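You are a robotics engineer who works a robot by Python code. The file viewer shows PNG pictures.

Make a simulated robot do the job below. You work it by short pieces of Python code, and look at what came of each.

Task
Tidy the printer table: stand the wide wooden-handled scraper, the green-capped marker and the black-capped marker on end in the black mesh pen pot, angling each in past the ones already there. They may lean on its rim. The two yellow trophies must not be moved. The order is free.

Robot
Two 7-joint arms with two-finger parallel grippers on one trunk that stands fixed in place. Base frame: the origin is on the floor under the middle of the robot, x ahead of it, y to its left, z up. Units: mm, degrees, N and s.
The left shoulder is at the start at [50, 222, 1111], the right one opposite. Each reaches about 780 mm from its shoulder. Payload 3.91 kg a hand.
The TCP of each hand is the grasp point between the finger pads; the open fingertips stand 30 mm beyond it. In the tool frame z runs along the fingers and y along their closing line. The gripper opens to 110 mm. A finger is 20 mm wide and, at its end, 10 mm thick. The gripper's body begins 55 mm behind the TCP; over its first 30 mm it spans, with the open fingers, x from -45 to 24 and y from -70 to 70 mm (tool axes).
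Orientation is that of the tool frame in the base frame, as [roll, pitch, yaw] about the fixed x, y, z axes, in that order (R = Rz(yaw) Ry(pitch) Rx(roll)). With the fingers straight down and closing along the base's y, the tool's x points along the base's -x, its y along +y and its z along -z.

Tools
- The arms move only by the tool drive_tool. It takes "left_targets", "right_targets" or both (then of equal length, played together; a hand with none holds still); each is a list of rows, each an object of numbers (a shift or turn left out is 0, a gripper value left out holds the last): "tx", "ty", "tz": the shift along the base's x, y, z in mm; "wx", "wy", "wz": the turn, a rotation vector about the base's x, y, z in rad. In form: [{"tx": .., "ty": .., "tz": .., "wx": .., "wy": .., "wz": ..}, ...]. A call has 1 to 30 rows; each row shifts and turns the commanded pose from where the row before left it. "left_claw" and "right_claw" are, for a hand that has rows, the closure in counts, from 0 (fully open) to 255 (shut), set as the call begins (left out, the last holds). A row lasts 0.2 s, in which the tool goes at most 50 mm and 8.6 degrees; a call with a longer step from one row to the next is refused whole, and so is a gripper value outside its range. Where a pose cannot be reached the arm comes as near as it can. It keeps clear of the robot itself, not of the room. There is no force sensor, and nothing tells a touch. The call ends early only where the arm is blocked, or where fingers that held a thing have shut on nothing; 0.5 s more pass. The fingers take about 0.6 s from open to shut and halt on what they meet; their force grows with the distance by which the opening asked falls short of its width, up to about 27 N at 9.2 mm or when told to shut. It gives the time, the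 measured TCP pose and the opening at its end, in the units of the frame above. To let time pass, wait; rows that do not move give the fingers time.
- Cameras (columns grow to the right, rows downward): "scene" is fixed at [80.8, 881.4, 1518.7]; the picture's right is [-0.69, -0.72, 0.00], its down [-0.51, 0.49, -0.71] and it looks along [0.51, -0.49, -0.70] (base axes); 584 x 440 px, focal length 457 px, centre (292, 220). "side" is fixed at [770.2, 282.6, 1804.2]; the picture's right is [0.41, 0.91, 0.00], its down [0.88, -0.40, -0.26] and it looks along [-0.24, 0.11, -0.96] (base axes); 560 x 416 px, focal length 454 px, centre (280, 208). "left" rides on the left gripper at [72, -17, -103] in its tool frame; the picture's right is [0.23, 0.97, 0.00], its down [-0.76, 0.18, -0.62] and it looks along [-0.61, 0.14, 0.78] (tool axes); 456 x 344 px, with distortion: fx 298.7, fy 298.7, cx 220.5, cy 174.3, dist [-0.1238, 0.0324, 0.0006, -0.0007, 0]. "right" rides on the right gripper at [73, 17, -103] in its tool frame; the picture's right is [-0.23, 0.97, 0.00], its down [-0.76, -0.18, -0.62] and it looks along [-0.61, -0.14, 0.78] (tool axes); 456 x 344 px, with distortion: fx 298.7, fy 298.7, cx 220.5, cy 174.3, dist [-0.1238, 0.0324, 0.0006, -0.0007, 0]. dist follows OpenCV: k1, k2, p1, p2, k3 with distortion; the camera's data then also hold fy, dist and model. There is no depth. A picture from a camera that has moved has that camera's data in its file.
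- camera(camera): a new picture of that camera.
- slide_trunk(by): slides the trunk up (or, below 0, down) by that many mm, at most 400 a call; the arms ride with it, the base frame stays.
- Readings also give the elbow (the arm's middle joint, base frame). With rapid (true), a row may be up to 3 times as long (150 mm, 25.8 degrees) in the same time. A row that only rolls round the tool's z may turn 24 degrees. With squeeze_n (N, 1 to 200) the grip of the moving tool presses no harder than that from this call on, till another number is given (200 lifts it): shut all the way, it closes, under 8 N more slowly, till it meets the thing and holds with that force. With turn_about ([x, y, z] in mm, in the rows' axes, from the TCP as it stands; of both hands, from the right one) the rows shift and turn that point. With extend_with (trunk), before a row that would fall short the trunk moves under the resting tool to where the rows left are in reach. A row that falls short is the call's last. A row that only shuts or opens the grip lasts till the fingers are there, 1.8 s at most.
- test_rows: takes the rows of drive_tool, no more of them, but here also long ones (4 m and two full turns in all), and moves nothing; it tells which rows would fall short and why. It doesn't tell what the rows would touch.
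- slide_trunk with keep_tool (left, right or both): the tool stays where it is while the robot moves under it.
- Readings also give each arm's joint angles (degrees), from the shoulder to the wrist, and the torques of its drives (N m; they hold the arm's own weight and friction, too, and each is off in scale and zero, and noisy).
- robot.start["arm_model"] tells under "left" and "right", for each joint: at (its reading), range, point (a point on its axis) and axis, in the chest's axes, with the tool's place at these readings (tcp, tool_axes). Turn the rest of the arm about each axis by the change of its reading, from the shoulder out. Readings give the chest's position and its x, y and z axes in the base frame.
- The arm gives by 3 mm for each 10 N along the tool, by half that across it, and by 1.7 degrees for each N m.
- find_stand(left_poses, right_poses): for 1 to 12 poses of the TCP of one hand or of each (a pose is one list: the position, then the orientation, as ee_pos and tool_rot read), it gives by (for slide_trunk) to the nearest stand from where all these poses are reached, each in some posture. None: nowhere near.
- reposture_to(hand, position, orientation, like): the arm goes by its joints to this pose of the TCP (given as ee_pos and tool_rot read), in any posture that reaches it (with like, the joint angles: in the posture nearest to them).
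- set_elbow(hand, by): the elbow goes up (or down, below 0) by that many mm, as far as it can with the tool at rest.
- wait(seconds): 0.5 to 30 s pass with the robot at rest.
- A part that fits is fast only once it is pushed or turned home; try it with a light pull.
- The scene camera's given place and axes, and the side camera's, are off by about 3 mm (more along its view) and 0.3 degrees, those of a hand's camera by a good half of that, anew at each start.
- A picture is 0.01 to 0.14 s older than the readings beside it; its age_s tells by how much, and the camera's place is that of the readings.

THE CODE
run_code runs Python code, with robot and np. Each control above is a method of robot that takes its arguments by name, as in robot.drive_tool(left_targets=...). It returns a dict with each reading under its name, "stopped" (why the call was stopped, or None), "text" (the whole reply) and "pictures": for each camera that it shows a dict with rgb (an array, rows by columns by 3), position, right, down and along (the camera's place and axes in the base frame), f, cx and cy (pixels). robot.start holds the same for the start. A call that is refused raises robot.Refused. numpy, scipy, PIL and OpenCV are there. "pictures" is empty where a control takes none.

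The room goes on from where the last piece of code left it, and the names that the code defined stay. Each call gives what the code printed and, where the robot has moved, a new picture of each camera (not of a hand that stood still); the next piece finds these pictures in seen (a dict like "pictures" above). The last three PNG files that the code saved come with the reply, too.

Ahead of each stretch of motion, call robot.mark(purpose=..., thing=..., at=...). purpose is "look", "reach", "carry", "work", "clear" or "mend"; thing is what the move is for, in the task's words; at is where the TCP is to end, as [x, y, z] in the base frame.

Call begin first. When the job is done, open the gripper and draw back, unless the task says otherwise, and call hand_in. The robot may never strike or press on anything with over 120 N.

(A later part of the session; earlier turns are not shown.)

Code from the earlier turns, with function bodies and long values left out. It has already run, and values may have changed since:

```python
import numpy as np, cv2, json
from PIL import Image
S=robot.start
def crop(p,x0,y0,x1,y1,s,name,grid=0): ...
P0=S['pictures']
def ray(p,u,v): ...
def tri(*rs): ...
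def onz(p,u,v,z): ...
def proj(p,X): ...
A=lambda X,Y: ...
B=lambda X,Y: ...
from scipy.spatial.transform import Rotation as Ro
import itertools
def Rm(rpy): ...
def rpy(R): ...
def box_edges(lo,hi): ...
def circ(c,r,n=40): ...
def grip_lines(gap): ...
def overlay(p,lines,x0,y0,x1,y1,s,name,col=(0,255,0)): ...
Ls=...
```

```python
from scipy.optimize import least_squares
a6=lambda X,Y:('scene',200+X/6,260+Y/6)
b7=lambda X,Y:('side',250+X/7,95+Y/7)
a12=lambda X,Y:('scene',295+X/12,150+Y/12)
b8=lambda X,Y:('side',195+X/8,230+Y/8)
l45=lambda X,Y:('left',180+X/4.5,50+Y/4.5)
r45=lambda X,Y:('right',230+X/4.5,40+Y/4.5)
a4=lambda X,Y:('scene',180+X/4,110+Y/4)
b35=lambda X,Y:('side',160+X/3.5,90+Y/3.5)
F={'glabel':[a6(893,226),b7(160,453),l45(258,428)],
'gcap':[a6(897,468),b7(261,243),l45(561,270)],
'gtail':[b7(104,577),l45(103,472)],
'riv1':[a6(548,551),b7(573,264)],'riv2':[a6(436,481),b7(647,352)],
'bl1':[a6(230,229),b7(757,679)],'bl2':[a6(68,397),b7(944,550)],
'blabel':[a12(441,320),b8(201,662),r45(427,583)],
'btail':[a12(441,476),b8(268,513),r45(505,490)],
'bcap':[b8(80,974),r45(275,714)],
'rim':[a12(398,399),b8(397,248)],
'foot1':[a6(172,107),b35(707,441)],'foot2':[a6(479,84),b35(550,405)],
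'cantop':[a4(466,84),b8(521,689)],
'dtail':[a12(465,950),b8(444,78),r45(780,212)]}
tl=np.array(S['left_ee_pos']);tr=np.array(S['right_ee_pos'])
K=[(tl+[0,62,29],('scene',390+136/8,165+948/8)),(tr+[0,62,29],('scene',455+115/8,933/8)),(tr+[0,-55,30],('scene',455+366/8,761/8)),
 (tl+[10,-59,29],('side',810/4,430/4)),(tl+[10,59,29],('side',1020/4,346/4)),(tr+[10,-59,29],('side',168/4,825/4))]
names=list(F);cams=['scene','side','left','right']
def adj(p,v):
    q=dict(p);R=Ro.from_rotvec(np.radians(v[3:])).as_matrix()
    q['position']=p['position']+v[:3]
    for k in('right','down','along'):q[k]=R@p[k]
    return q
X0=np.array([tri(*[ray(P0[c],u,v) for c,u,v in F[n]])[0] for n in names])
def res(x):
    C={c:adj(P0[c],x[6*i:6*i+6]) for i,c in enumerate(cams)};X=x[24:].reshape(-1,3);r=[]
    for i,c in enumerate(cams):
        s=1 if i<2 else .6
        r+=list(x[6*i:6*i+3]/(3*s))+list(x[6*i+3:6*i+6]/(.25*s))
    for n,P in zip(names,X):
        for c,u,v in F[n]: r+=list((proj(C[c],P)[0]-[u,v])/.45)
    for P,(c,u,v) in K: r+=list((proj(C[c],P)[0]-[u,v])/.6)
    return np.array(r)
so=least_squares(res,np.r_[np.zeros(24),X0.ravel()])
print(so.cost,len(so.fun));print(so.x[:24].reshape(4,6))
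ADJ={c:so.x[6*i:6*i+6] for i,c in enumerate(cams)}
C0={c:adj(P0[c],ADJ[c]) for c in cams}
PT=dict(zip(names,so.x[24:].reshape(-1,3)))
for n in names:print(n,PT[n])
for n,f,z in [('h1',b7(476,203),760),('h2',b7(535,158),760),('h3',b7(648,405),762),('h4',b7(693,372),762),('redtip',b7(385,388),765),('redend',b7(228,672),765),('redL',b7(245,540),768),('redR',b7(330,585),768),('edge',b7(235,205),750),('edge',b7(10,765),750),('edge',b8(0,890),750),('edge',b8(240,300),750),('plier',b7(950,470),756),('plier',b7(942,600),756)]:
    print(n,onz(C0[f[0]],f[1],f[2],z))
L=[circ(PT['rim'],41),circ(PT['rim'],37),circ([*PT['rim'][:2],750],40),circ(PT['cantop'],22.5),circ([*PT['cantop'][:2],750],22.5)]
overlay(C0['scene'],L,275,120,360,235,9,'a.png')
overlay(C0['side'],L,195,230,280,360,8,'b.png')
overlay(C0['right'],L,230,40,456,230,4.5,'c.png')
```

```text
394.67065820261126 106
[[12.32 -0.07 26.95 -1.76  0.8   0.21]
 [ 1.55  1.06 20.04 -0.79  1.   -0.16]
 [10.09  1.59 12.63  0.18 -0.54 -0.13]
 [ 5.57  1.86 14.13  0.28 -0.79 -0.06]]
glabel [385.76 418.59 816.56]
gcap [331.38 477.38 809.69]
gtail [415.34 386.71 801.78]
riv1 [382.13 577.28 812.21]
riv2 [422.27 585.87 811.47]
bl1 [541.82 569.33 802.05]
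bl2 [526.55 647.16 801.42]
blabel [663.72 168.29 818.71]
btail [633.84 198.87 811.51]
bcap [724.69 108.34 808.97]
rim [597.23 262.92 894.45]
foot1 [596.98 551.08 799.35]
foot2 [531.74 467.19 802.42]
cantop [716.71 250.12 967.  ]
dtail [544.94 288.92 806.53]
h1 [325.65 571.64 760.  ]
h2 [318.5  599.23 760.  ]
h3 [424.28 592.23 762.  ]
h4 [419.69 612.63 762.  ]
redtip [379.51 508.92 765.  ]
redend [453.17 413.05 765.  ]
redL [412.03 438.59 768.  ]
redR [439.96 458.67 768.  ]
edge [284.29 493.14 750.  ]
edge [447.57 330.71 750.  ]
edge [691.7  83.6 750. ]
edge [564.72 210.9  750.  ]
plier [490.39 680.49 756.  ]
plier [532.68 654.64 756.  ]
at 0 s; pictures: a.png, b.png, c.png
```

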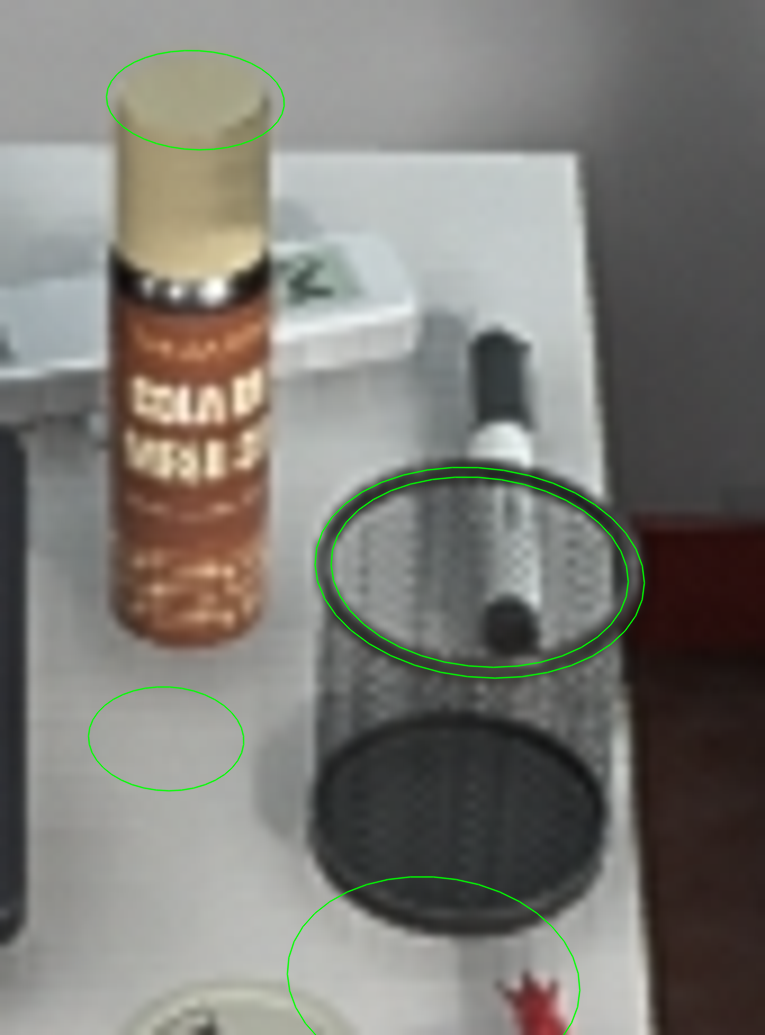

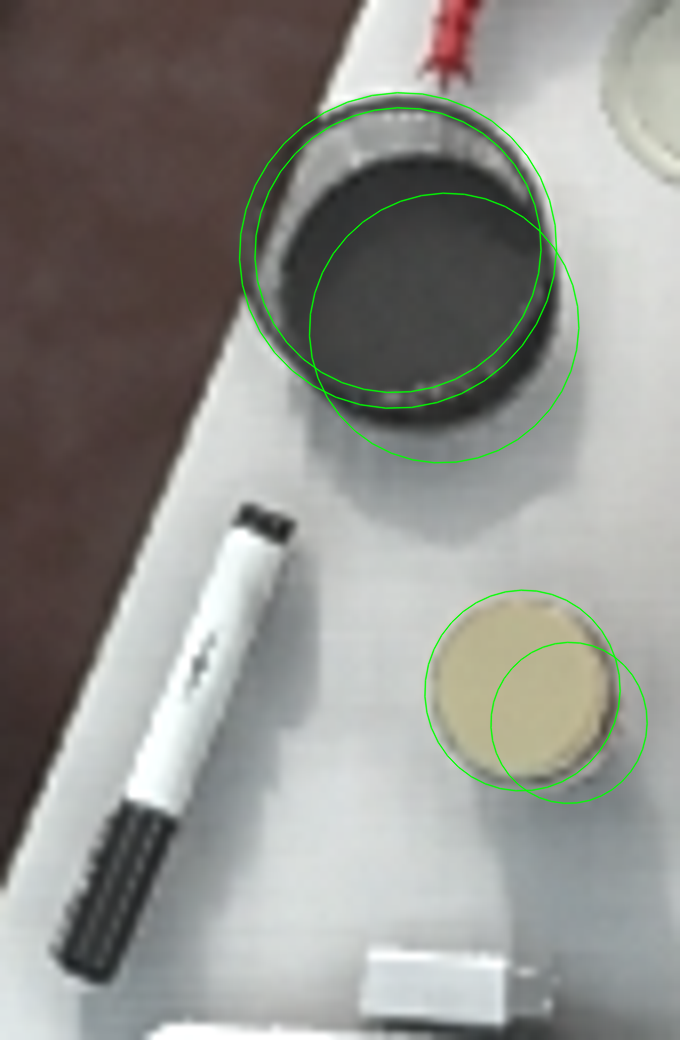

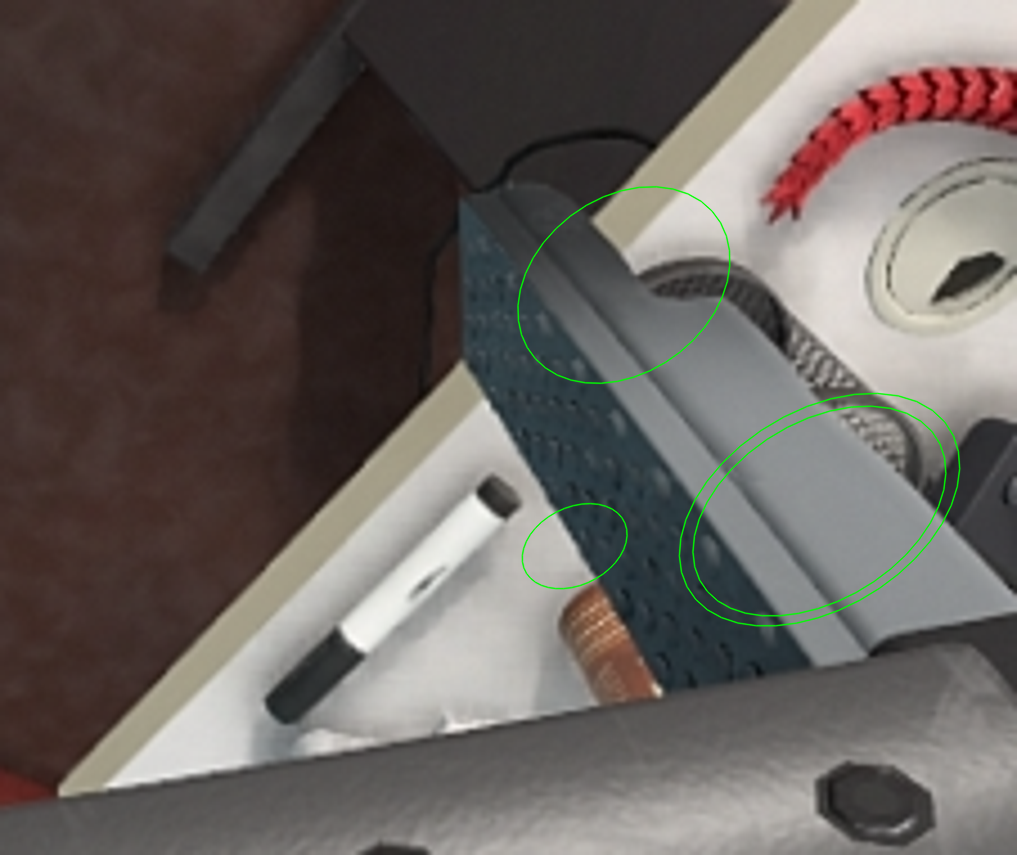

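```python
K=[(tl+[0,62,-29],('scene',390+136/8,165+948/8)),(tr+[0,62,-29],('scene',455+115/8,933/8)),(tr+[0,-55,-30],('scene',455+366/8,761/8)),
 (tl+[10,-59,-29],('side',810/4,430/4)),(tl+[10,59,-29],('side',1020/4,346/4)),(tr+[10,-59,-29],('side',168/4,825/4))]
so=least_squares(res,np.r_[np.zeros(24),X0.ravel()])
print(so.cost,len(so.fun));print(so.x[:24].reshape(4,6))
ADJ={c:so.x[6*i:6*i+6] for i,c in enumerate(cams)}
C0={c:adj(P0[c],ADJ[c]) for c in cams}
PT=dict(zip(names,so.x[24:].reshape(-1,3)))
for n in names:print(n,PT[n])
for n,f,z in [('h1',b7(476,203),760),('h2',b7(535,158),760),('h3',b7(648,405),762),('h4',b7(693,372),762),('redtip',b7(385,388),765),('redend',b7(228,672),765),('redL',b7(245,540),768),('redR',b7(330,585),768),('edge',b7(235,205),750),('edge',b7(10,765),750),('edge',b8(0,890),750),('edge',b8(240,300),750),('plier',b7(950,470),756),('plier',b7(942,600),756)]:
    print(n,onz(C0[f[0]],f[1],f[2],z))
L=[circ(PT['rim'],41),circ(PT['rim'],37),circ([*PT['rim'][:2],750],40),circ(PT['cantop'],22.5),circ([*PT['cantop'][:2],750],22.5)]
overlay(C0['scene'],L,275,120,360,235,9,'a.png')
overlay(C0['side'],L,195,230,280,360,8,'b.png')
overlay(C0['right'],L,230,40,456,230,4.5,'c.png')
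```

```text
14.730469547252984 106
[[ 2.18 -2.4   0.95  0.01 -0.01  0.22]
 [-0.87 -1.04 -3.46 -0.21 -0.03  0.06]
 [ 1.75  2.87  1.18  0.13 -0.08  0.03]
 [ 0.75 -0.15 -0.71 -0.02 -0.01  0.02]]
glabel [395.36 428.11 768.29]
gcap [335.46 492.46 762.11]
gtail [426.1  391.92 758.03]
riv1 [389.39 590.78 763.46]
riv2 [430.41 599.65 763.73]
bl1 [552.52 583.29 755.97]
bl2 [537.1  662.59 756.94]
blabel [678.48 173.29 766.76]
btail [647.13 205.63 759.36]
bcap [741.2  109.83 760.82]
rim [607.22 269.04 843.11]
foot1 [608.83 564.87 753.72]
foot2 [542.12 479.12 753.35]
cantop [728.14 255.11 919.01]
dtail [552.33 301.   756.66]
h1 [352.72 570.79 760.  ]
h2 [345.6  597.66 760.  ]
h3 [448.02 591.72 762.  ]
h4 [443.43 611.63 762.  ]
redtip [405.22 509.92 765.  ]
redend [477.18 416.9  765.  ]
redL [437.15 441.51 768.  ]
redR [464.06 461.27 768.  ]
edge [313.47 494.08 750.  ]
edge [472.44 336.81 750.  ]
edge [710.87  96.81 750.  ]
edge [586.77 220.55 750.  ]
plier [511.72 678.91 756.  ]
plier [553.04 653.98 756.  ]
at 0 s; pictures: a.png, b.png, c.png
```

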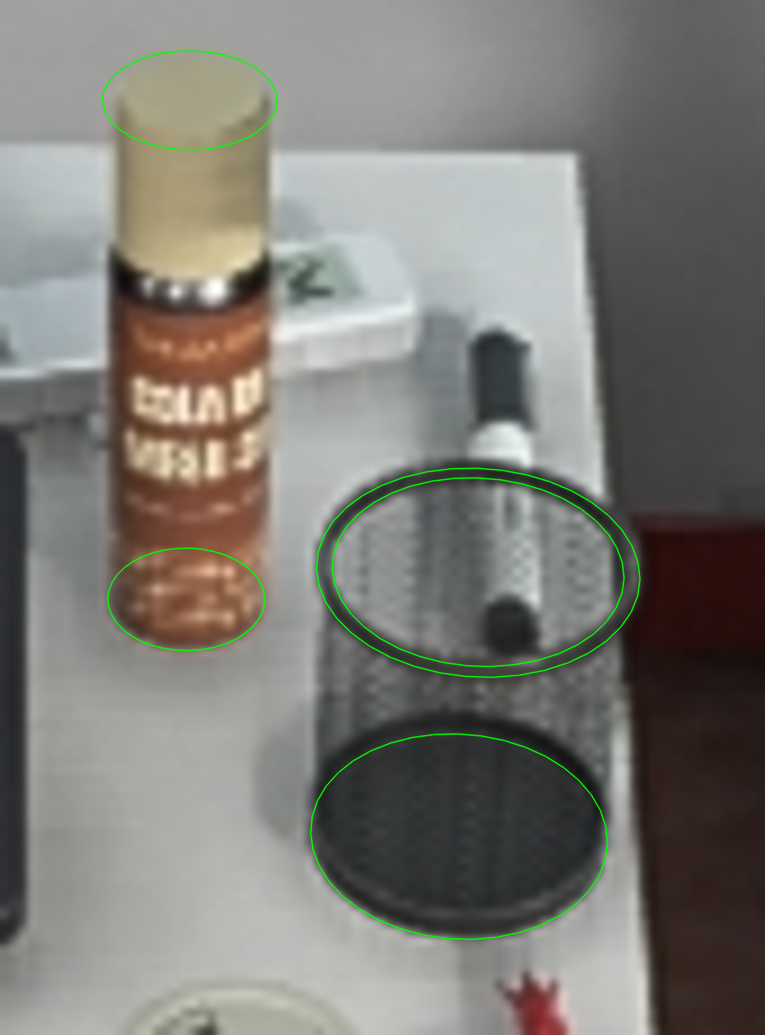

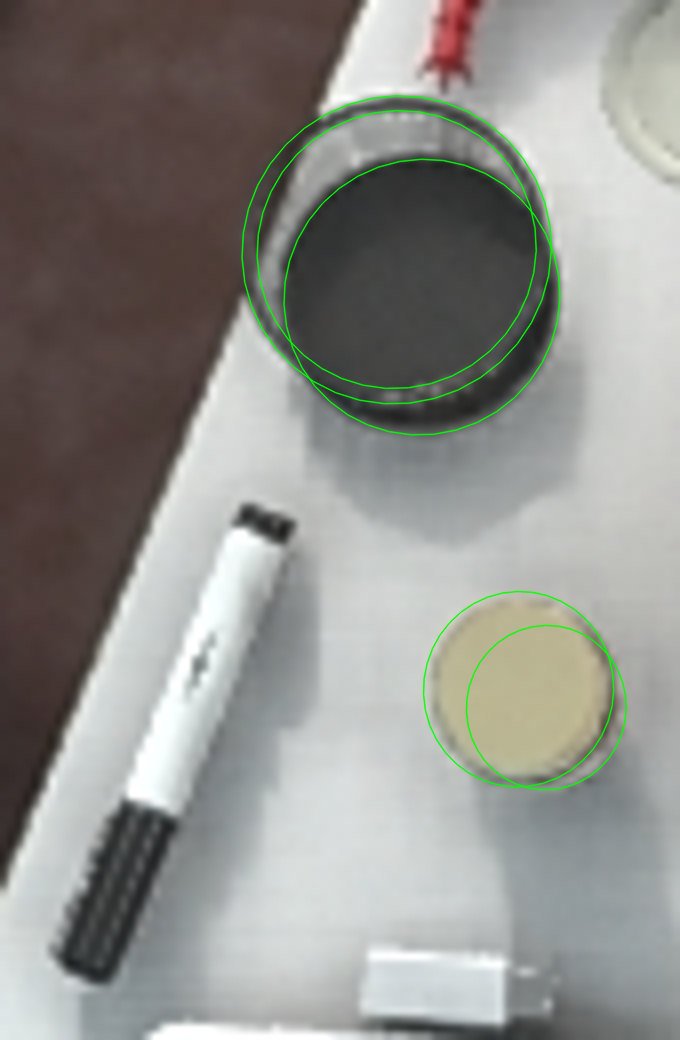

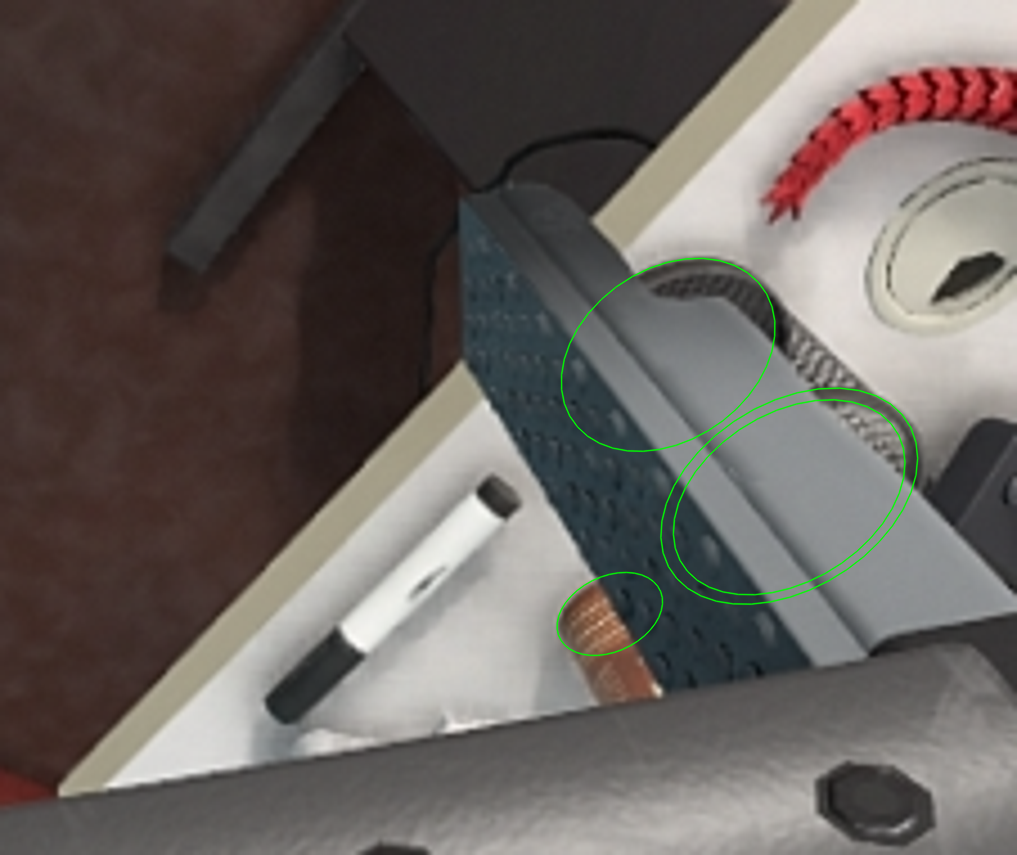

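```python
# finger profile from right hand camera: intersect with the tool plane x=+10
p=P0['right'];R=Rm(S['right_tool_rot'])
for n,(X,Y) in dict(padtip=(463,197),padback=(497,190),tipout=(545,185),tip2=(580,205),step0=(650,292),step1=(680,304),step2=(727,298),far=(1010,595),padroot=(815,665),padroot2=(868,652)).items():
    o,d=ray(p,*r45(X,Y)[1:]);o=R.T@(o-tr);d=R.T@d
    print(n,o+d*(10-o[0])/d[0])
AM=S['arm_model']['left']
def fk(q,chest=np.array(S['chest position'])):
    Rr=np.eye(3);t=np.zeros(3);pts=[]
    for a,pt,q0,qi in zip(AM['axis'],AM['point'],AM['at'],q):
        pt=np.array(pt);pts.append(Rr@pt+t+chest)
        Rj=Ro.from_rotvec(np.array(a)/np.linalg.norm(a)*np.radians(qi-q0)).as_matrix()
        t=Rr@(pt-Rj@pt)+t;Rr=Rr@Rj
    return Rr@np.array(AM['tcp'])+t+chest,Rr@np.array(AM['tool_axes']).T,np.array(pts)
for q4 in(2,10,20,30,40):
    q=list(AM['at']);q[3]=q4;pp=fk(q)[2];print(q4,np.linalg.norm(pp[5]-pp[1]))
# camera housing check
cr=np.array([[-.23,.97,0],[-.76,-.18,-.62],[-.61,-.14,.78]])
Ls=[(e@cr+[73,17,-103])@R.T+tr for e in box_edges([-13,-13,-26],[13,13,0])]+[l@R.T+tr for l in box_edges([-23,-55,-98],[23,55,-55])]
overlay(C0['scene'],Ls,455,0,584,130,8,'a.png')
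for n,a,b in [('gantry end',a4(326,95),b35(512,748)),('knob',a4(313,397),b35(562,625)),('box far corner',a4(385,232),b35(444,790)),('box near',a4(385,445),b35(503,592))]:
    print(n,tri(ray(C0['scene'],*a[1:]),ray(C0['side'],*b[1:])))
```

```text
padtip [10.   56.4  27.67]
padback [10.   60.02 27.8 ]
tipout [10.   64.73 26.85]
tip2 [10.   66.13 20.83]
step0 [10.   65.17  1.51]
step1 [10.   66.61 -1.43]
step2 [10.   70.58 -1.84]
far [ 10.    70.25 -43.1 ]
padroot [ 10.    56.2  -45.99]
padroot2 [ 10.    59.67 -45.71]
2 586.221484284484
10 586.872752106594
20 583.6681336516954
30 576.022657947022
40 563.9945607492234
gantry end (array([745. , 343.7, 944.5]), [0.7, 0.7])
knob (array([685.1, 414.5, 802.5]), [0.3, 0.3])
box far corner (array([746.4, 303.9, 826.4]), [0.3, 0.3])
box near (array([648. , 392.8, 775.8]), [0.8, 0.8])
at 0 s; pictures: a.png
```

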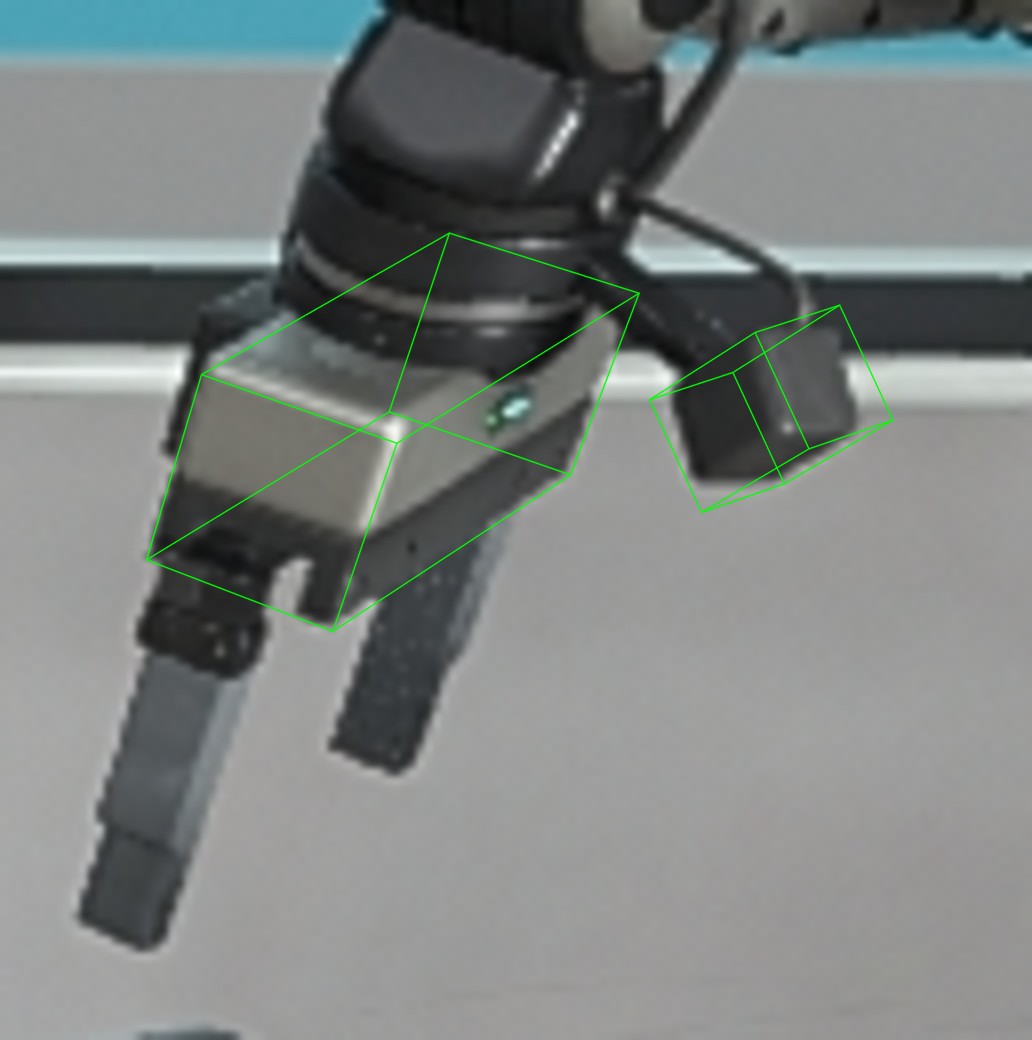

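```python
def box_pts(lo,hi,st=3):
    ax=[np.linspace(l,h,max(2,int((h-l)/st)+1)) for l,h in zip(lo,hi)]
    G=np.stack(np.meshgrid(*ax,indexing='ij'),-1).reshape(-1,3)
    m=(np.isclose(G,lo)|np.isclose(G,hi)).any(1);return G[m]
cl=np.array([[.23,.97,0],[-.76,.18,-.62],[-.61,.14,.78]])
BODY={'body':np.r_[box_pts([-24,-56,-102],[24,56,-55]),box_pts([-45,-16,-98],[-24,16,-60])],
 'cam':np.r_[box_pts([-12,-12,-26],[12,12,0])@cl+[72,-17,-103],np.concatenate([box_pts([-6,-6,-6],[6,6,6])+np.array([30,-7,-122])*(1-t)+np.array([75,-18,-112])*t for t in np.linspace(0,1,8)])],
 'wrist':np.concatenate([circ([0,0,z],38 if z>-160 else 50) for z in np.arange(-230,-101,4)])}
def hand_pts(gap):
    g=gap/2;f=np.r_[box_pts([-10,g,0],[10,g+10,30],2),box_pts([-10,g,-40],[10,g+14,0],2),box_pts([-13,g,-55],[13,g+15,-40],2)]
    return dict(BODY,fing=np.r_[f,f*[1,-1,1]])
POT=np.array([607.2,269.0]);RIM=845;TZ=750;CAN=np.array([728.1,255.1])
def d_pot(X):
    r=np.linalg.norm(X[:,:2]-POT,axis=1);a=abs(r-39)-2;b=X[:,2]-RIM
    return np.where((a<0)&(b<0),np.maximum(a,b),np.hypot(np.maximum(a,0),np.maximum(b,0)))
def d_can(X):
    a=np.linalg.norm(X[:,:2]-CAN,axis=1)-23;b=X[:,2]-920
    return np.where((a<0)&(b<0),np.maximum(a,b),np.hypot(np.maximum(a,0),np.maximum(b,0)))
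from scipy.spatial import cKDTree
def clear(p,R,gap,extra={}):
    out={}
    for k,v in hand_pts(gap).items():
        X=v@R.T+p
        out[k]=dict(pot=round(float(d_pot(X).min()),1),can=round(float(d_can(X).min()),1),tab=round(float(X[:,2].min()-TZ),1),**{n:round(float(t.query(X)[0].min()),1) for n,t in extra.items()})
    return out
U=lambda az:np.array([np.cos(np.radians(az)),np.sin(np.radians(az)),0.])
Z=np.array([0,0,1.])
def rot(ax,deg):return Ro.from_rotvec(np.array(ax)/np.linalg.norm(ax)*np.radians(deg)).as_matrix()
def downR(azx,tilt=0,lean=0):
    # tool x at azimuth azx; tilt>0: fingers point toward +x side; lean about azx axis
    x=U(azx);R=np.c_[x,np.cross(-Z,x),-Z]
    return rot(x,lean)@R@rot([0,1,0],tilt)
def wrist(p,R):return p-190*R[:,2]
# scraper frame: origin butt centre, x along to blade, z up face
SAZ=11.5;SB=np.array([349.5,583.3,757.])
SR=np.c_[U(SAZ),U(SAZ+90),Z]
sp=[]
for s in np.arange(0,201,2.):
    w=14-3.5*s/100 if s<=100 else np.interp(s,[100,125,150,175,200],[10,22,32,37,40]);t=7 if s<=100 else .5
    for y in np.linspace(-w,w,int(w)+1): sp+=[[s,y,t],[s,y,-t]]
    sp+=[[s,w,0],[s,-w,0]]
SP=np.array(sp)
Rg=downR(SAZ+180,9);tip=SB+88*U(SAZ);tip[2]=753.3;pg=tip-30*Rg[:,2]
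print('grasp',pg,rpy(Rg),wrist(pg,Rg),np.linalg.norm((wrist(pg,Rg)-[51,222,1020])))
def scr_pose(beta,lam,foot,z):
    x=np.sin(np.radians(lam))*U(beta)+np.cos(np.radians(lam))*Z;y=U(beta+90)
    return np.r_[POT,z]+foot*U(beta),np.c_[x,y,np.cross(x,y)]
for lam,foot,z in[(12,0,756),(12,-4,758),(15,-6,757),(18,-10,757),(18,-8,759),(22,-16,757),(25,-20,757),(28,-26,757)]:
    o,Rs=scr_pose(50,lam,foot,z);T=Rs@SR.T;p=o+T@(pg-SB);R=T@Rg
    c=clear(p,R,28);print(lam,foot,z,p,wrist(p,R),'scr-pot',d_pot(SP@Rs.T+o).min().round(1),{k:(v['pot'],v['tab']) for k,v in c.items()})
BT=np.array([647.1,205.6,759.2]);BAZ=np.degrees(np.arctan2(109.8-205.6,741.2-647.1));print(BAZ)
o1,R1=scr_pose(55,22,-8,756);o2,R2=scr_pose(55,35,-28,757)
ex={'s1':cKDTree(SP@R1.T+o1),'s2':cKDTree(SP@R2.T+o2)}
for tilt,lean,s in[(12,5,22),(12,0,22),(10,5,20),(14,3,22),(12,4,20)]:
    R=downR(BAZ+180,-tilt,-lean);p=BT+s*U(BAZ)-24*R[:,2]
    print(tilt,lean,s,p,wrist(p,R),np.linalg.norm(wrist(p,R)-[51,222,1020]).round(1));print(clear(p,R,34,ex))
    print(robot.find_stand(left_poses=[list(p)+list(rpy(R)),list(pg)+list(rpy(Rg))])['text'])
```

```text
grasp [440.33 601.78 782.93] [-180.    -9.  -168.5] [469.46 607.71 970.59] 571.2418646679466
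12 0 756 [603.28 264.33 852.06] [489.27 128.45 920.15] scr-pot 8.6 {'body': (25.0, 99.4), 'cam': (84.6, 50.5), 'wrist': (74.4, 103.1), 'fing': (2.9, 82.0)}
12 -4 758 [600.71 261.27 854.06] [486.7  125.39 922.15] scr-pot 12.6 {'body': (29.4, 101.4), 'cam': (88.5, 52.5), 'wrist': (78.6, 105.1), 'fing': (3.2, 84.0)}
15 -6 757 [602.66 263.59 853.25] [491.09 130.63 930.53] scr-pot 9.7 {'body': (27.4, 103.7), 'cam': (87.0, 59.2), 'wrist': (76.2, 110.0), 'fing': (4.0, 81.9)}
18 -10 757 [603.33 264.39 853.17] [494.51 134.71 939.43] scr-pot 8.6 {'body': (27.6, 106.8), 'cam': (86.8, 66.9), 'wrist': (76.0, 115.6), 'fing': (3.3, 80.6)}
18 -8 759 [604.62 265.92 855.17] [495.8  136.24 941.43] scr-pot 7.4 {'body': (26.7, 108.8), 'cam': (85.3, 68.9), 'wrist': (74.7, 117.6), 'fing': (2.7, 82.6)}
22 -16 757 [603.78 264.93 852.66] [499.1  140.17 950.51] scr-pot 7.4 {'body': (28.4, 110.4), 'cam': (87.2, 76.8), 'wrist': (76.5, 122.6), 'fing': (2.1, 78.6)}
25 -20 757 [604.42 265.69 851.97] [503.17 145.02 958.21] scr-pot 6.5 {'body': (28.6, 112.8), 'cam': (87.0, 84.1), 'wrist': (76.4, 127.5), 'fing': (1.5, 76.9)}
28 -26 757 [603.74 264.88 851.02] [506.21 148.64 965.36] scr-pot 1.9 {'body': (30.3, 114.9), 'cam': (88.7, 91.1), 'wrist': (78.1, 132.1), 'fing': (2.6, 75.0)}
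-45.51290270327405
12 5 22 [657.56 192.03 782.59] [618.32 208.86 967.73] 569.9
{'body': {'pot': 11.6, 'can': 20.7, 'tab': 76.3, 's1': 32.2, 's2': 38.5}, 'cam': {'pot': 12.4, 'can': 94.2, 'tab': 106.8, 's1': 51.4, 's2': 52.3}, 'wrist': {'pot': 29.0, 'can': 45.7, 'tab': 123.5, 's1': 50.2, 's2': 55.9}, 'fing': {'pot': 25.1, 'can': 40.7, 'tab': -1.1, 's1': 58.2, 's2': 58.2}}
by: None
12 0 22 [659.02 193.46 782.68] [631.34 221.65 968.52] 582.6
{'body': {'pot': 11.2, 'can': 13.5, 'tab': 81.5, 's1': 28.5, 's2': 32.2}, 'cam': {'pot': 14.3, 'can': 84.0, 'tab': 108.7, 's1': 43.8, 's2': 45.8}, 'wrist': {'pot': 29.6, 'can': 35.2, 'tab': 124.5, 's1': 39.3, 's2': 49.0}, 'fing': {'pot': 25.1, 'can': 37.5, 'tab': 1.3, 's1': 57.6, 's2': 57.7}}
by: None
10 5 20 [656.72 192.86 782.75] [621.97 204.97 969.15] 573.5
{'body': {'pot': 12.8, 'can': 20.7, 'tab': 77.7, 's1': 34.0, 's2': 40.2}, 'cam': {'pot': 16.0, 'can': 93.1, 'tab': 110.3, 's1': 53.1, 's2': 54.7}, 'wrist': {'pot': 31.3, 'can': 45.2, 'tab': 125.5, 's1': 51.8, 's2': 58.5}, 'fing': {'pot': 25.7, 'can': 40.7, 'tab': -0.8, 's1': 59.0, 's2': 58.9}}
by: None
14 3 22 [657.58 193.19 782.46] [618.49 219.22 966.56] 570.0
{'body': {'pot': 8.1, 'can': 17.8, 'tab': 77.0, 's1': 26.7, 's2': 32.6}, 'cam': {'pot': 9.4, 'can': 92.1, 'tab': 104.4, 's1': 46.7, 's2': 47.5}, 'wrist': {'pot': 26.9, 'can': 42.8, 'tab': 121.9, 's1': 44.0, 's2': 49.8}, 'fing': {'pot': 22.5, 'can': 39.8, 'tab': -0.4, 's1': 55.2, 's2': 55.2}}
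by: None
12 4 20 [656.45 193.74 782.62] [619.52 212.84 968.01] 571.0
{'body': {'pot': 9.6, 'can': 19.3, 'tab': 77.4, 's1': 29.4, 's2': 35.7}, 'cam': {'pot': 12.8, 'can': 93.0, 'tab': 107.5, 's1': 49.8, 's2': 51.0}, 'wrist': {'pot': 29.0, 'can': 44.2, 'tab': 123.8, 's1': 47.3, 's2': 53.6}, 'fing': {'pot': 23.0, 'can': 40.3, 'tab': -0.6, 's1': 56.1, 's2': 56.1}}
by: None
at 0 s; pictures: scene, side
```

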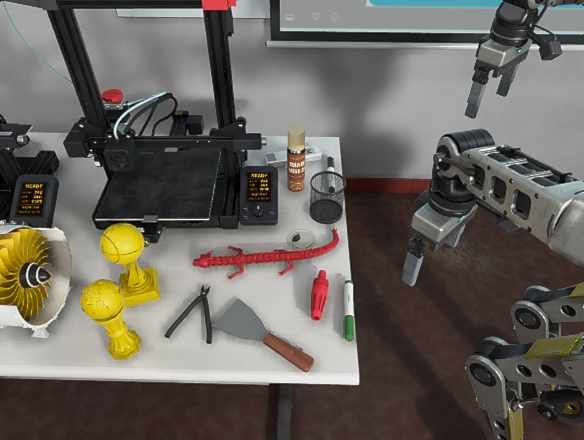

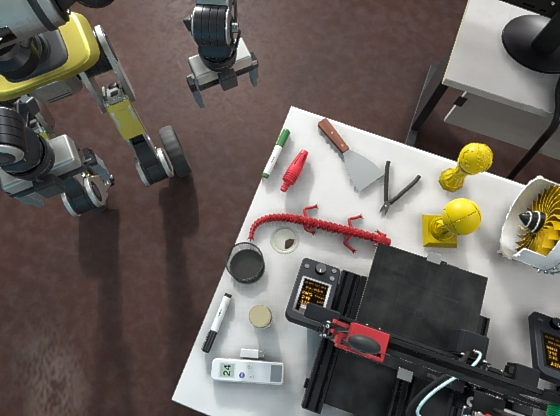

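```python
def fs(p,R,hand='left'):
    return robot.find_stand(**{hand+'_poses':[[float(v) for v in list(p)+list(rpy(R))]]})['text']
def row(p0,R0,p1,R1):
    d=np.array(p1)-p0;w=Ro.from_matrix(R1@R0.T).as_rotvec()
    return dict(zip(['tx','ty','tz','wx','wy','wz'],map(float,[*d,*w])))
R0=Rm(S['left_tool_rot'])
for t in(9,6,3,0):
    R=downR(SAZ+180,t);p=tip-30*R[:,2]
    print('scr',t,np.linalg.norm((wrist(p,R)-[51,222,0])[:2]).round(1),fs(p,R))
    print('   ',robot.test_rows(left_targets=[row(tl,R0,p+[0,0,80],R),row(p+[0,0,80],R,p,R)])['text'])
for tilt,lean,s in[(12,5,22),(16,5,22),(20,5,22),(25,5,22),(30,5,22)]:
    R=downR(BAZ+180,-tilt,-lean);p=BT+s*U(BAZ)-24*R[:,2]
    print('blk',tilt,np.linalg.norm((wrist(p,R)-[51,222,0])[:2]).round(1),fs(p,R))
    print('   ',robot.test_rows(left_targets=[row(tl,R0,p+[0,0,120],R),row(p+[0,0,120],R,p,R)])['text'])
```

```text
scr 9 569.1 by: None
    every row is in reach
scr 6 559.4 by: None
    every row is in reach
scr 3 549.6 by: -100.0
    every row is in reach
scr 0 539.9 by: -100.0
    every row is in reach
blk 12 567.5 by: None
    every row is in reach
blk 16 557.4 by: None
    every row is in reach
blk 20 547.8 by: -100.0
    every row is in reach
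blk 25 536.5 by: -100.0
    every row is in reach
blk 30 526.0 by: -100.0
    every row is in reach
at 0 s; pictures: scene, side
```

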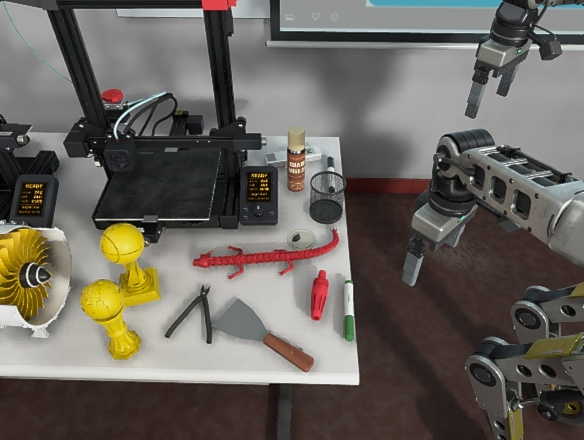

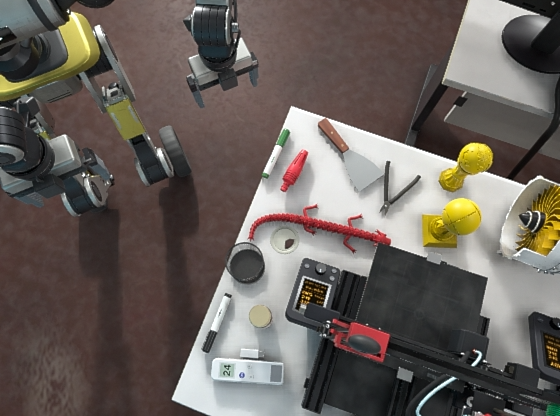

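```python
def test(ws,p0,R0):
    rows=[]
    for p,R in ws: rows.append(row(p0,R0,p,R));p0,R0=np.array(p),R
    return robot.test_rows(left_targets=rows)['text']
def marker_place(pg,Rg,low,ax,az,lam,foot,z,head):
    # low: end that goes down (base), ax: unit axis from low end to top, at grasp
    a_t=Rg.T@ax;l_t=Rg.T@(low-pg)
    a=np.sin(np.radians(lam))*U(az)+np.cos(np.radians(lam))*Z
    def fr(a,h):
        b=h-a*(h@a);b/=np.linalg.norm(b);return np.c_[a,b,np.cross(a,b)]
    R=fr(a,U(head))@fr(a_t,Z).T
    o=np.r_[POT,z]+(foot*U(az) if np.isscalar(foot) else np.r_[foot,0])
    return o-R@l_t,R,a
o,Rs=scr_pose(50,15,-6,757);T=Rs@SR.T;ps=o+T@(pg-SB);Rsi=T@Rg
Rb=downR(BAZ+180,-12,-3);pb=BT+22*U(BAZ)-25*Rb[:,2]
pbi,Rbi,ab=marker_place(pb,Rb,BT+135*U(BAZ),-U(BAZ),-65,12,8,757,30)
GC=np.array([335.5,492.5,759.7]);GAZ=np.degrees(np.arctan2(391.9-492.5,426.1-335.5))
Rgr=downR(GAZ+180,-25);pgr=GC+22*U(GAZ)-26*Rgr[:,2]
pgi,Rgi,ag=marker_place(pgr,Rgr,GC+135*U(GAZ),-U(GAZ),170,12,8,757,30)
W=[(pg+[0,0,80],Rg),(pg,Rg),(pg+[0,0,80],Rg),(ps+120*Rs[:,0],Rsi),(ps,Rsi),(ps-80*Rsi[:,2],Rsi),(pb+[-40,-40,130],Rb),(pb,Rb),(pb+[-40,-40,140],Rb),(pbi+120*ab,Rbi),(pbi,Rbi),(pbi-80*Rbi[:,2],Rbi),(pgr+[0,0,80],Rgr),(pgr,Rgr),(pgr+[0,0,100],Rgr),(pgi+120*ag,Rgi),(pgi,Rgi)]
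print(test(W,tl,R0))
print(test([(p+[0,0,100],R) for p,R in W],tl,R0))
for p,R in W:print(p,rpy(R),wrist(p,R))
```

```text
left hand would fall short: row 8 (row 8: the arm is stretched; short by 6.0 mm and 0.0 degrees; another posture of the arm reaches the last pose; with extend_with the robot looks for a place from which the rows are in reach)
left hand would fall short: row 6, 7, 8, 10, 11, 12, 13, 14, 15, 16, 17 (row 6: the arm would meet the other arm; short by 31.0 mm and 0.0 degrees; another posture of the arm reaches the last pose; with extend_with the robot looks for a place from which the rows are in reach)
[440.33 601.78 862.93] [-180.    -9.  -168.5] [ 469.46  607.71 1050.59]
[440.33 601.78 782.93] [-180.    -9.  -168.5] [469.46 607.71 970.59]
[440.33 601.78 862.93] [-180.    -9.  -168.5] [ 469.46  607.71 1050.59]
[622.63 287.39 969.16] [ 180.   66. -130.] [ 511.06  154.42 1046.44]
[602.66 263.59 853.25] [ 180.   66. -130.] [491.09 130.63 930.53]
[555.69 207.61 885.78] [ 180.   66. -130.] [444.12  74.64 963.06]
[617.96 152.72 913.62] [176.93  11.98 133.85] [ 583.34  174.08 1099.21]
[657.96 192.72 783.62] [176.93  11.98 133.85] [623.34 214.08 969.21]
[617.96 152.72 923.62] [176.93  11.98 133.85] [ 583.34  174.08 1109.21]
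[610.29 204.72 989.56] [-131.92  -73.83  -16.92] [ 452.49  104.97 1024.9 ]
[599.75 227.33 872.18] [-131.92  -73.83  -16.92] [441.95 127.58 907.53]
[533.3  185.33 887.06] [-131.92  -73.83  -16.92] [375.5   85.58 922.41]
[342.87 484.32 863.26] [180.    25.   132.01] [ 289.13  543.98 1035.46]
[342.87 484.32 783.26] [180.    25.   132.01] [289.13 543.98 955.46]
[342.87 484.32 883.26] [180.    25.   132.01] [ 289.13  543.98 1055.46]
[529.47 267.13 991.94] [153.4  -72.4   55.51] [ 367.66  181.81 1043.31]
[554.04 262.79 874.56] [153.4  -72.4   55.51] [392.23 177.48 925.93]
at 0 s; pictures: scene, side
```

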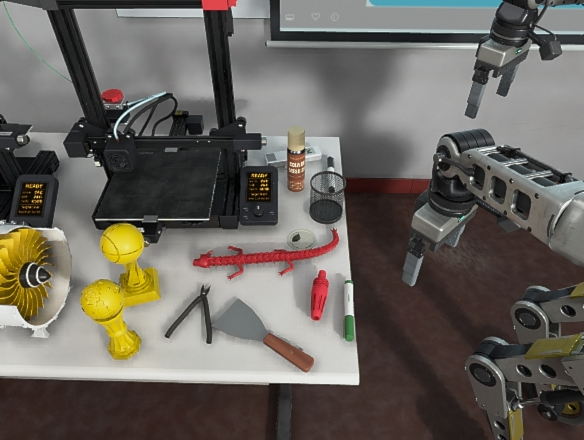

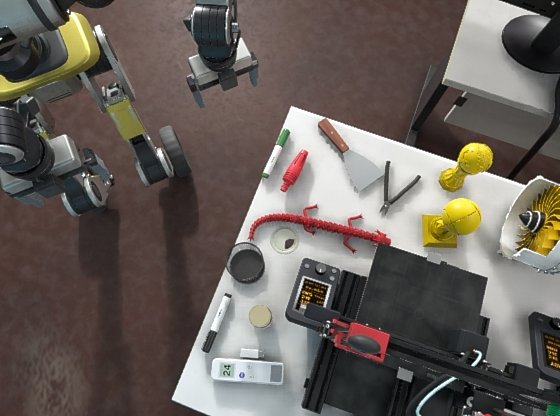

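```python
from scipy.spatial.transform import Slerp
from scipy.ndimage import gaussian_filter1d
def path(p0,R0,ws,v=40,w=7.5,smooth=0.6,ease=True,n=None):
    # dense path through waypoints, in units of rows; corners rounded
    Ps=[np.array(p0,float)]+[np.array(p,float) for p,_ in ws];Rs_=[R0]+[R for _,R in ws]
    T=[0]
    for i in range(len(ws)):
        vi=v[i] if hasattr(v,'__len__') else v
        T.append(T[-1]+max(np.linalg.norm(Ps[i+1]-Ps[i])/vi,np.degrees(Ro.from_matrix(Rs_[i+1]@Rs_[i].T).magnitude())/w,1e-3))
    tt=np.linspace(0,T[-1],601);P=np.stack([np.interp(tt,T,np.array(Ps)[:,k]) for k in range(3)],1)
    Q=Slerp(T,Ro.from_matrix(Rs_))(np.clip(tt,0,T[-1])).as_quat()
    for i in range(1,len(Q)):
        if Q[i]@Q[i-1]<0:Q[i]*=-1
    X=np.c_[P,Q]
    if smooth and len(ws)>1:
        Xe=np.r_[2*X[0]-X[:0:-1],X,2*X[-1]-X[-2::-1]]
        X=gaussian_filter1d(Xe,smooth*600/T[-1],axis=0)[600:1201]
    if n is None:n=int(np.ceil(T[-1]+(1.0 if ease else 0)))
    wt=np.ones(n)
    if ease and n>2:wt[0]=wt[-1]=.5
    s=np.cumsum(wt)/wt.sum()*600
    Y=np.stack([np.interp(s,np.arange(601),X[:,k]) for k in range(7)],1)
    return [(y[:3],Ro.from_quat(y[3:]).as_matrix()) for y in Y]
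def rows_of(p0,R0,pa):
    out=[]
    for p,R in pa:out.append(row(p0,R0,p,R));p0,R0=p,R
    return out
claw=lambda gap:int(round(255*(1-gap/110)))
def show(r):
    print({k:r[k] for k in('stopped','time_s','left_ee_pos','left_tool_rot','left_finger_gap','left_joint angles','left_joint torques','left_elbow','chest position')})
def run(pa,**kw):
    global CP,CR,last
    rows=rows_of(CP,CR,pa)
    t=robot.test_rows(left_targets=rows,**{k:v for k,v in kw.items() if k=='right_targets'})['text']
    if 'every row is in reach' not in t: print('NOT RUN',t);return None
    last=robot.drive_tool(left_targets=rows,**kw);show(last)
    if last['stopped']:CP,CR=np.array(last['left_ee_pos']),Rm(last['left_tool_rot']);print(last['text'])
    else:
        CP,CR=pa[-1];print('rows',len(rows),'err',np.array(last['left_ee_pos'])-CP,np.degrees(Ro.from_matrix(Rm(last['left_tool_rot'])@CR.T).as_rotvec()))
    return last
pre=pg+[0,0,55]
robot.mark(purpose='reach',thing='wide wooden-handled scraper',at=[float(x) for x in pg])
last=robot.slide_trunk(by=-90);print(last['text'])
CP,CR=np.array(last['left_ee_pos']),Rm(last['left_tool_rot'])
pa=path(CP,CR,[(pre,Rg)],v=42)
rp=np.array(last['right_ee_pos']);rR=Rm(last['right_tool_rot'])
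rr=rows_of(rp,rR,path(rp,rR,[(rp+[-40,-250,0],rR)],n=len(pa)))
run(pa,right_targets=rr,left_claw=claw(48))
```

```text
time_s: 1.6
left_ee_pos: [279.8, 378.9, 877.7]
left_tool_rot: [179.9, 0.1, -180.0]
left_finger_gap: 109.8
left_joint angles: [20.2, 115.0, -23.0, 130.4, 107.6, -74.4, 28.6]
left_joint torques: [3.39, 8.32, 4.25, -1.58, -0.12, 0.12, 0.02]
left_elbow: [25.9, 493.7, 1139.6]
right_ee_pos: [399.4, 48.7, 985.3]
right_tool_rot: [-180.0, 0.0, -180.0]
right_finger_gap: 110.1
right_joint angles: [110.7, 4.6, -86.0, 81.8, -70.3, 98.2, -100.7]
right_joint torques: [9.88, 1.72, 8.22, -2.22, -0.1, -0.04, -0.04]
right_elbow: [329.5, -226.1, 1127.1]
trunk travel left (down, up): [-263.0, 220.0]
chest position: [0.7, -1.7, 1020.2]
chest axes: [[1.0, 0.0, 0.0001], [0.0, 1.0, 0.0], [-0.0001, 0.0, 1.0]]
{'stopped': None, 'time_s': 3.8, 'left_ee_pos': [441.3, 602.1, 837.2], 'left_tool_rot': [180.0, -9.2, -168.3], 'left_finger_gap': 47.5, 'left_joint angles': [-66.8, 130.6, 15.1, 34.6, 143.6, -84.2, -20.8], 'left_joint torques': [11.99, 5.45, 1.58, -4.28, -0.17, -0.16, 0.02], 'left_elbow': [238.0, 443.5, 1080.4], 'chest position': [-0.1, -0.5, 1020.4]}
rows 8 err [ 0.97  0.32 -0.73] [-0.04  0.2   0.2 ]
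at 4 s; pictures: scene, right, left, side
```

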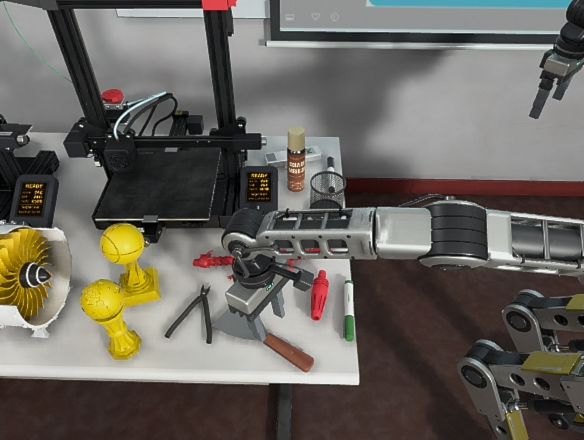

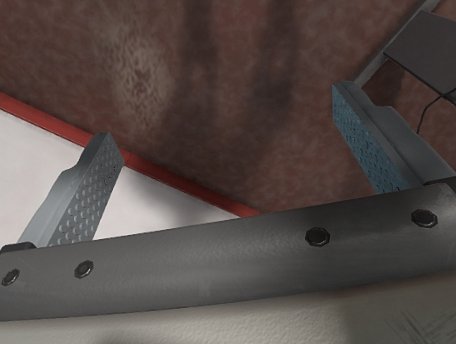

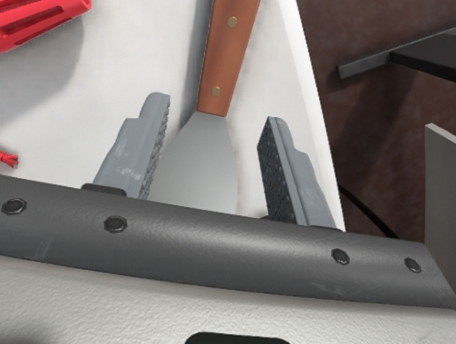

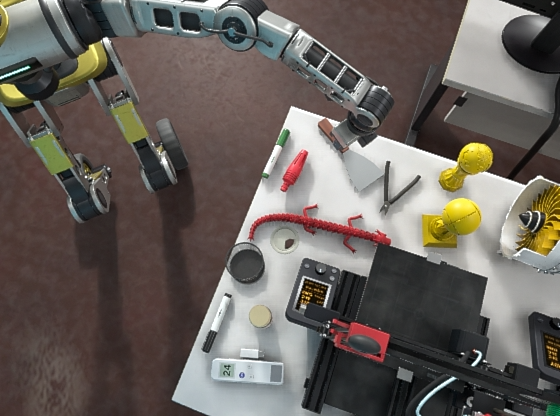

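```python
H1=seen['left']
crop(H1,140,0,320,160,6,'a.png',10)
im=H1['rgb'].astype(float)
def cen(im,u,v,r=7):
    s=im[v-r:v+r+1,u-r:u+r+1];g=s[...,1]/s[...,0];w=np.clip(g-np.median(g)-.08,0,.15)
    yy,xx=np.mgrid[-r:r+1,-r:r+1];return u+.5+(w*xx).sum()/w.sum(),v+.5+(w*yy).sum()/w.sum()
for n,uv in[('riv1',cen(im,232,22)),('riv2',cen(im,216,91))]:
    print(n,uv,proj(H1,PT[n]),onz(H1,*uv,763.6),PT[n],tri(ray(H1,*uv),*[ray(C0[c],u,v) for c,u,v in F[n]]))
for uv in[(198,110),(225,116),(215,1),(260,1)]:print(uv,SR.T@(onz(H1,*uv,761)-SB))
R=Rm(last['left_tool_rot']);t=np.array(last['left_ee_pos'])
overlay(H1,[l@R.T+t for l in grip_lines(47.5)[:24]]+[l@Rg.T+pg for l in grip_lines(22)[:24]],80,0,360,230,4,'b.png')
```

```text
riv1 (np.float64(232.25232822196395), np.float64(22.121073827559087)) [[237.14  23.86]] [389.72 587.83 763.6 ] [389.39 590.78 763.46] (array([389.6, 589.8, 762.9]), [1.9, 0.7, 1.3])
riv2 (np.float64(216.37653898820543), np.float64(91.4049614470584)) [[221.37  94.04]] [430.19 596.15 763.6 ] [430.41 599.65 763.73] (array([430.5, 598.5, 762.9]), [2.2, 0.8, 1.5])
(198, 110) [ 96.7  -12.25   4.  ]
(225, 116) [96.9   5.84  4.  ]
(215, 1) [ 31.63 -15.58   4.  ]
(260, 1) [25.6   9.24  4.  ]
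at 4 s; pictures: a.png, b.png
```

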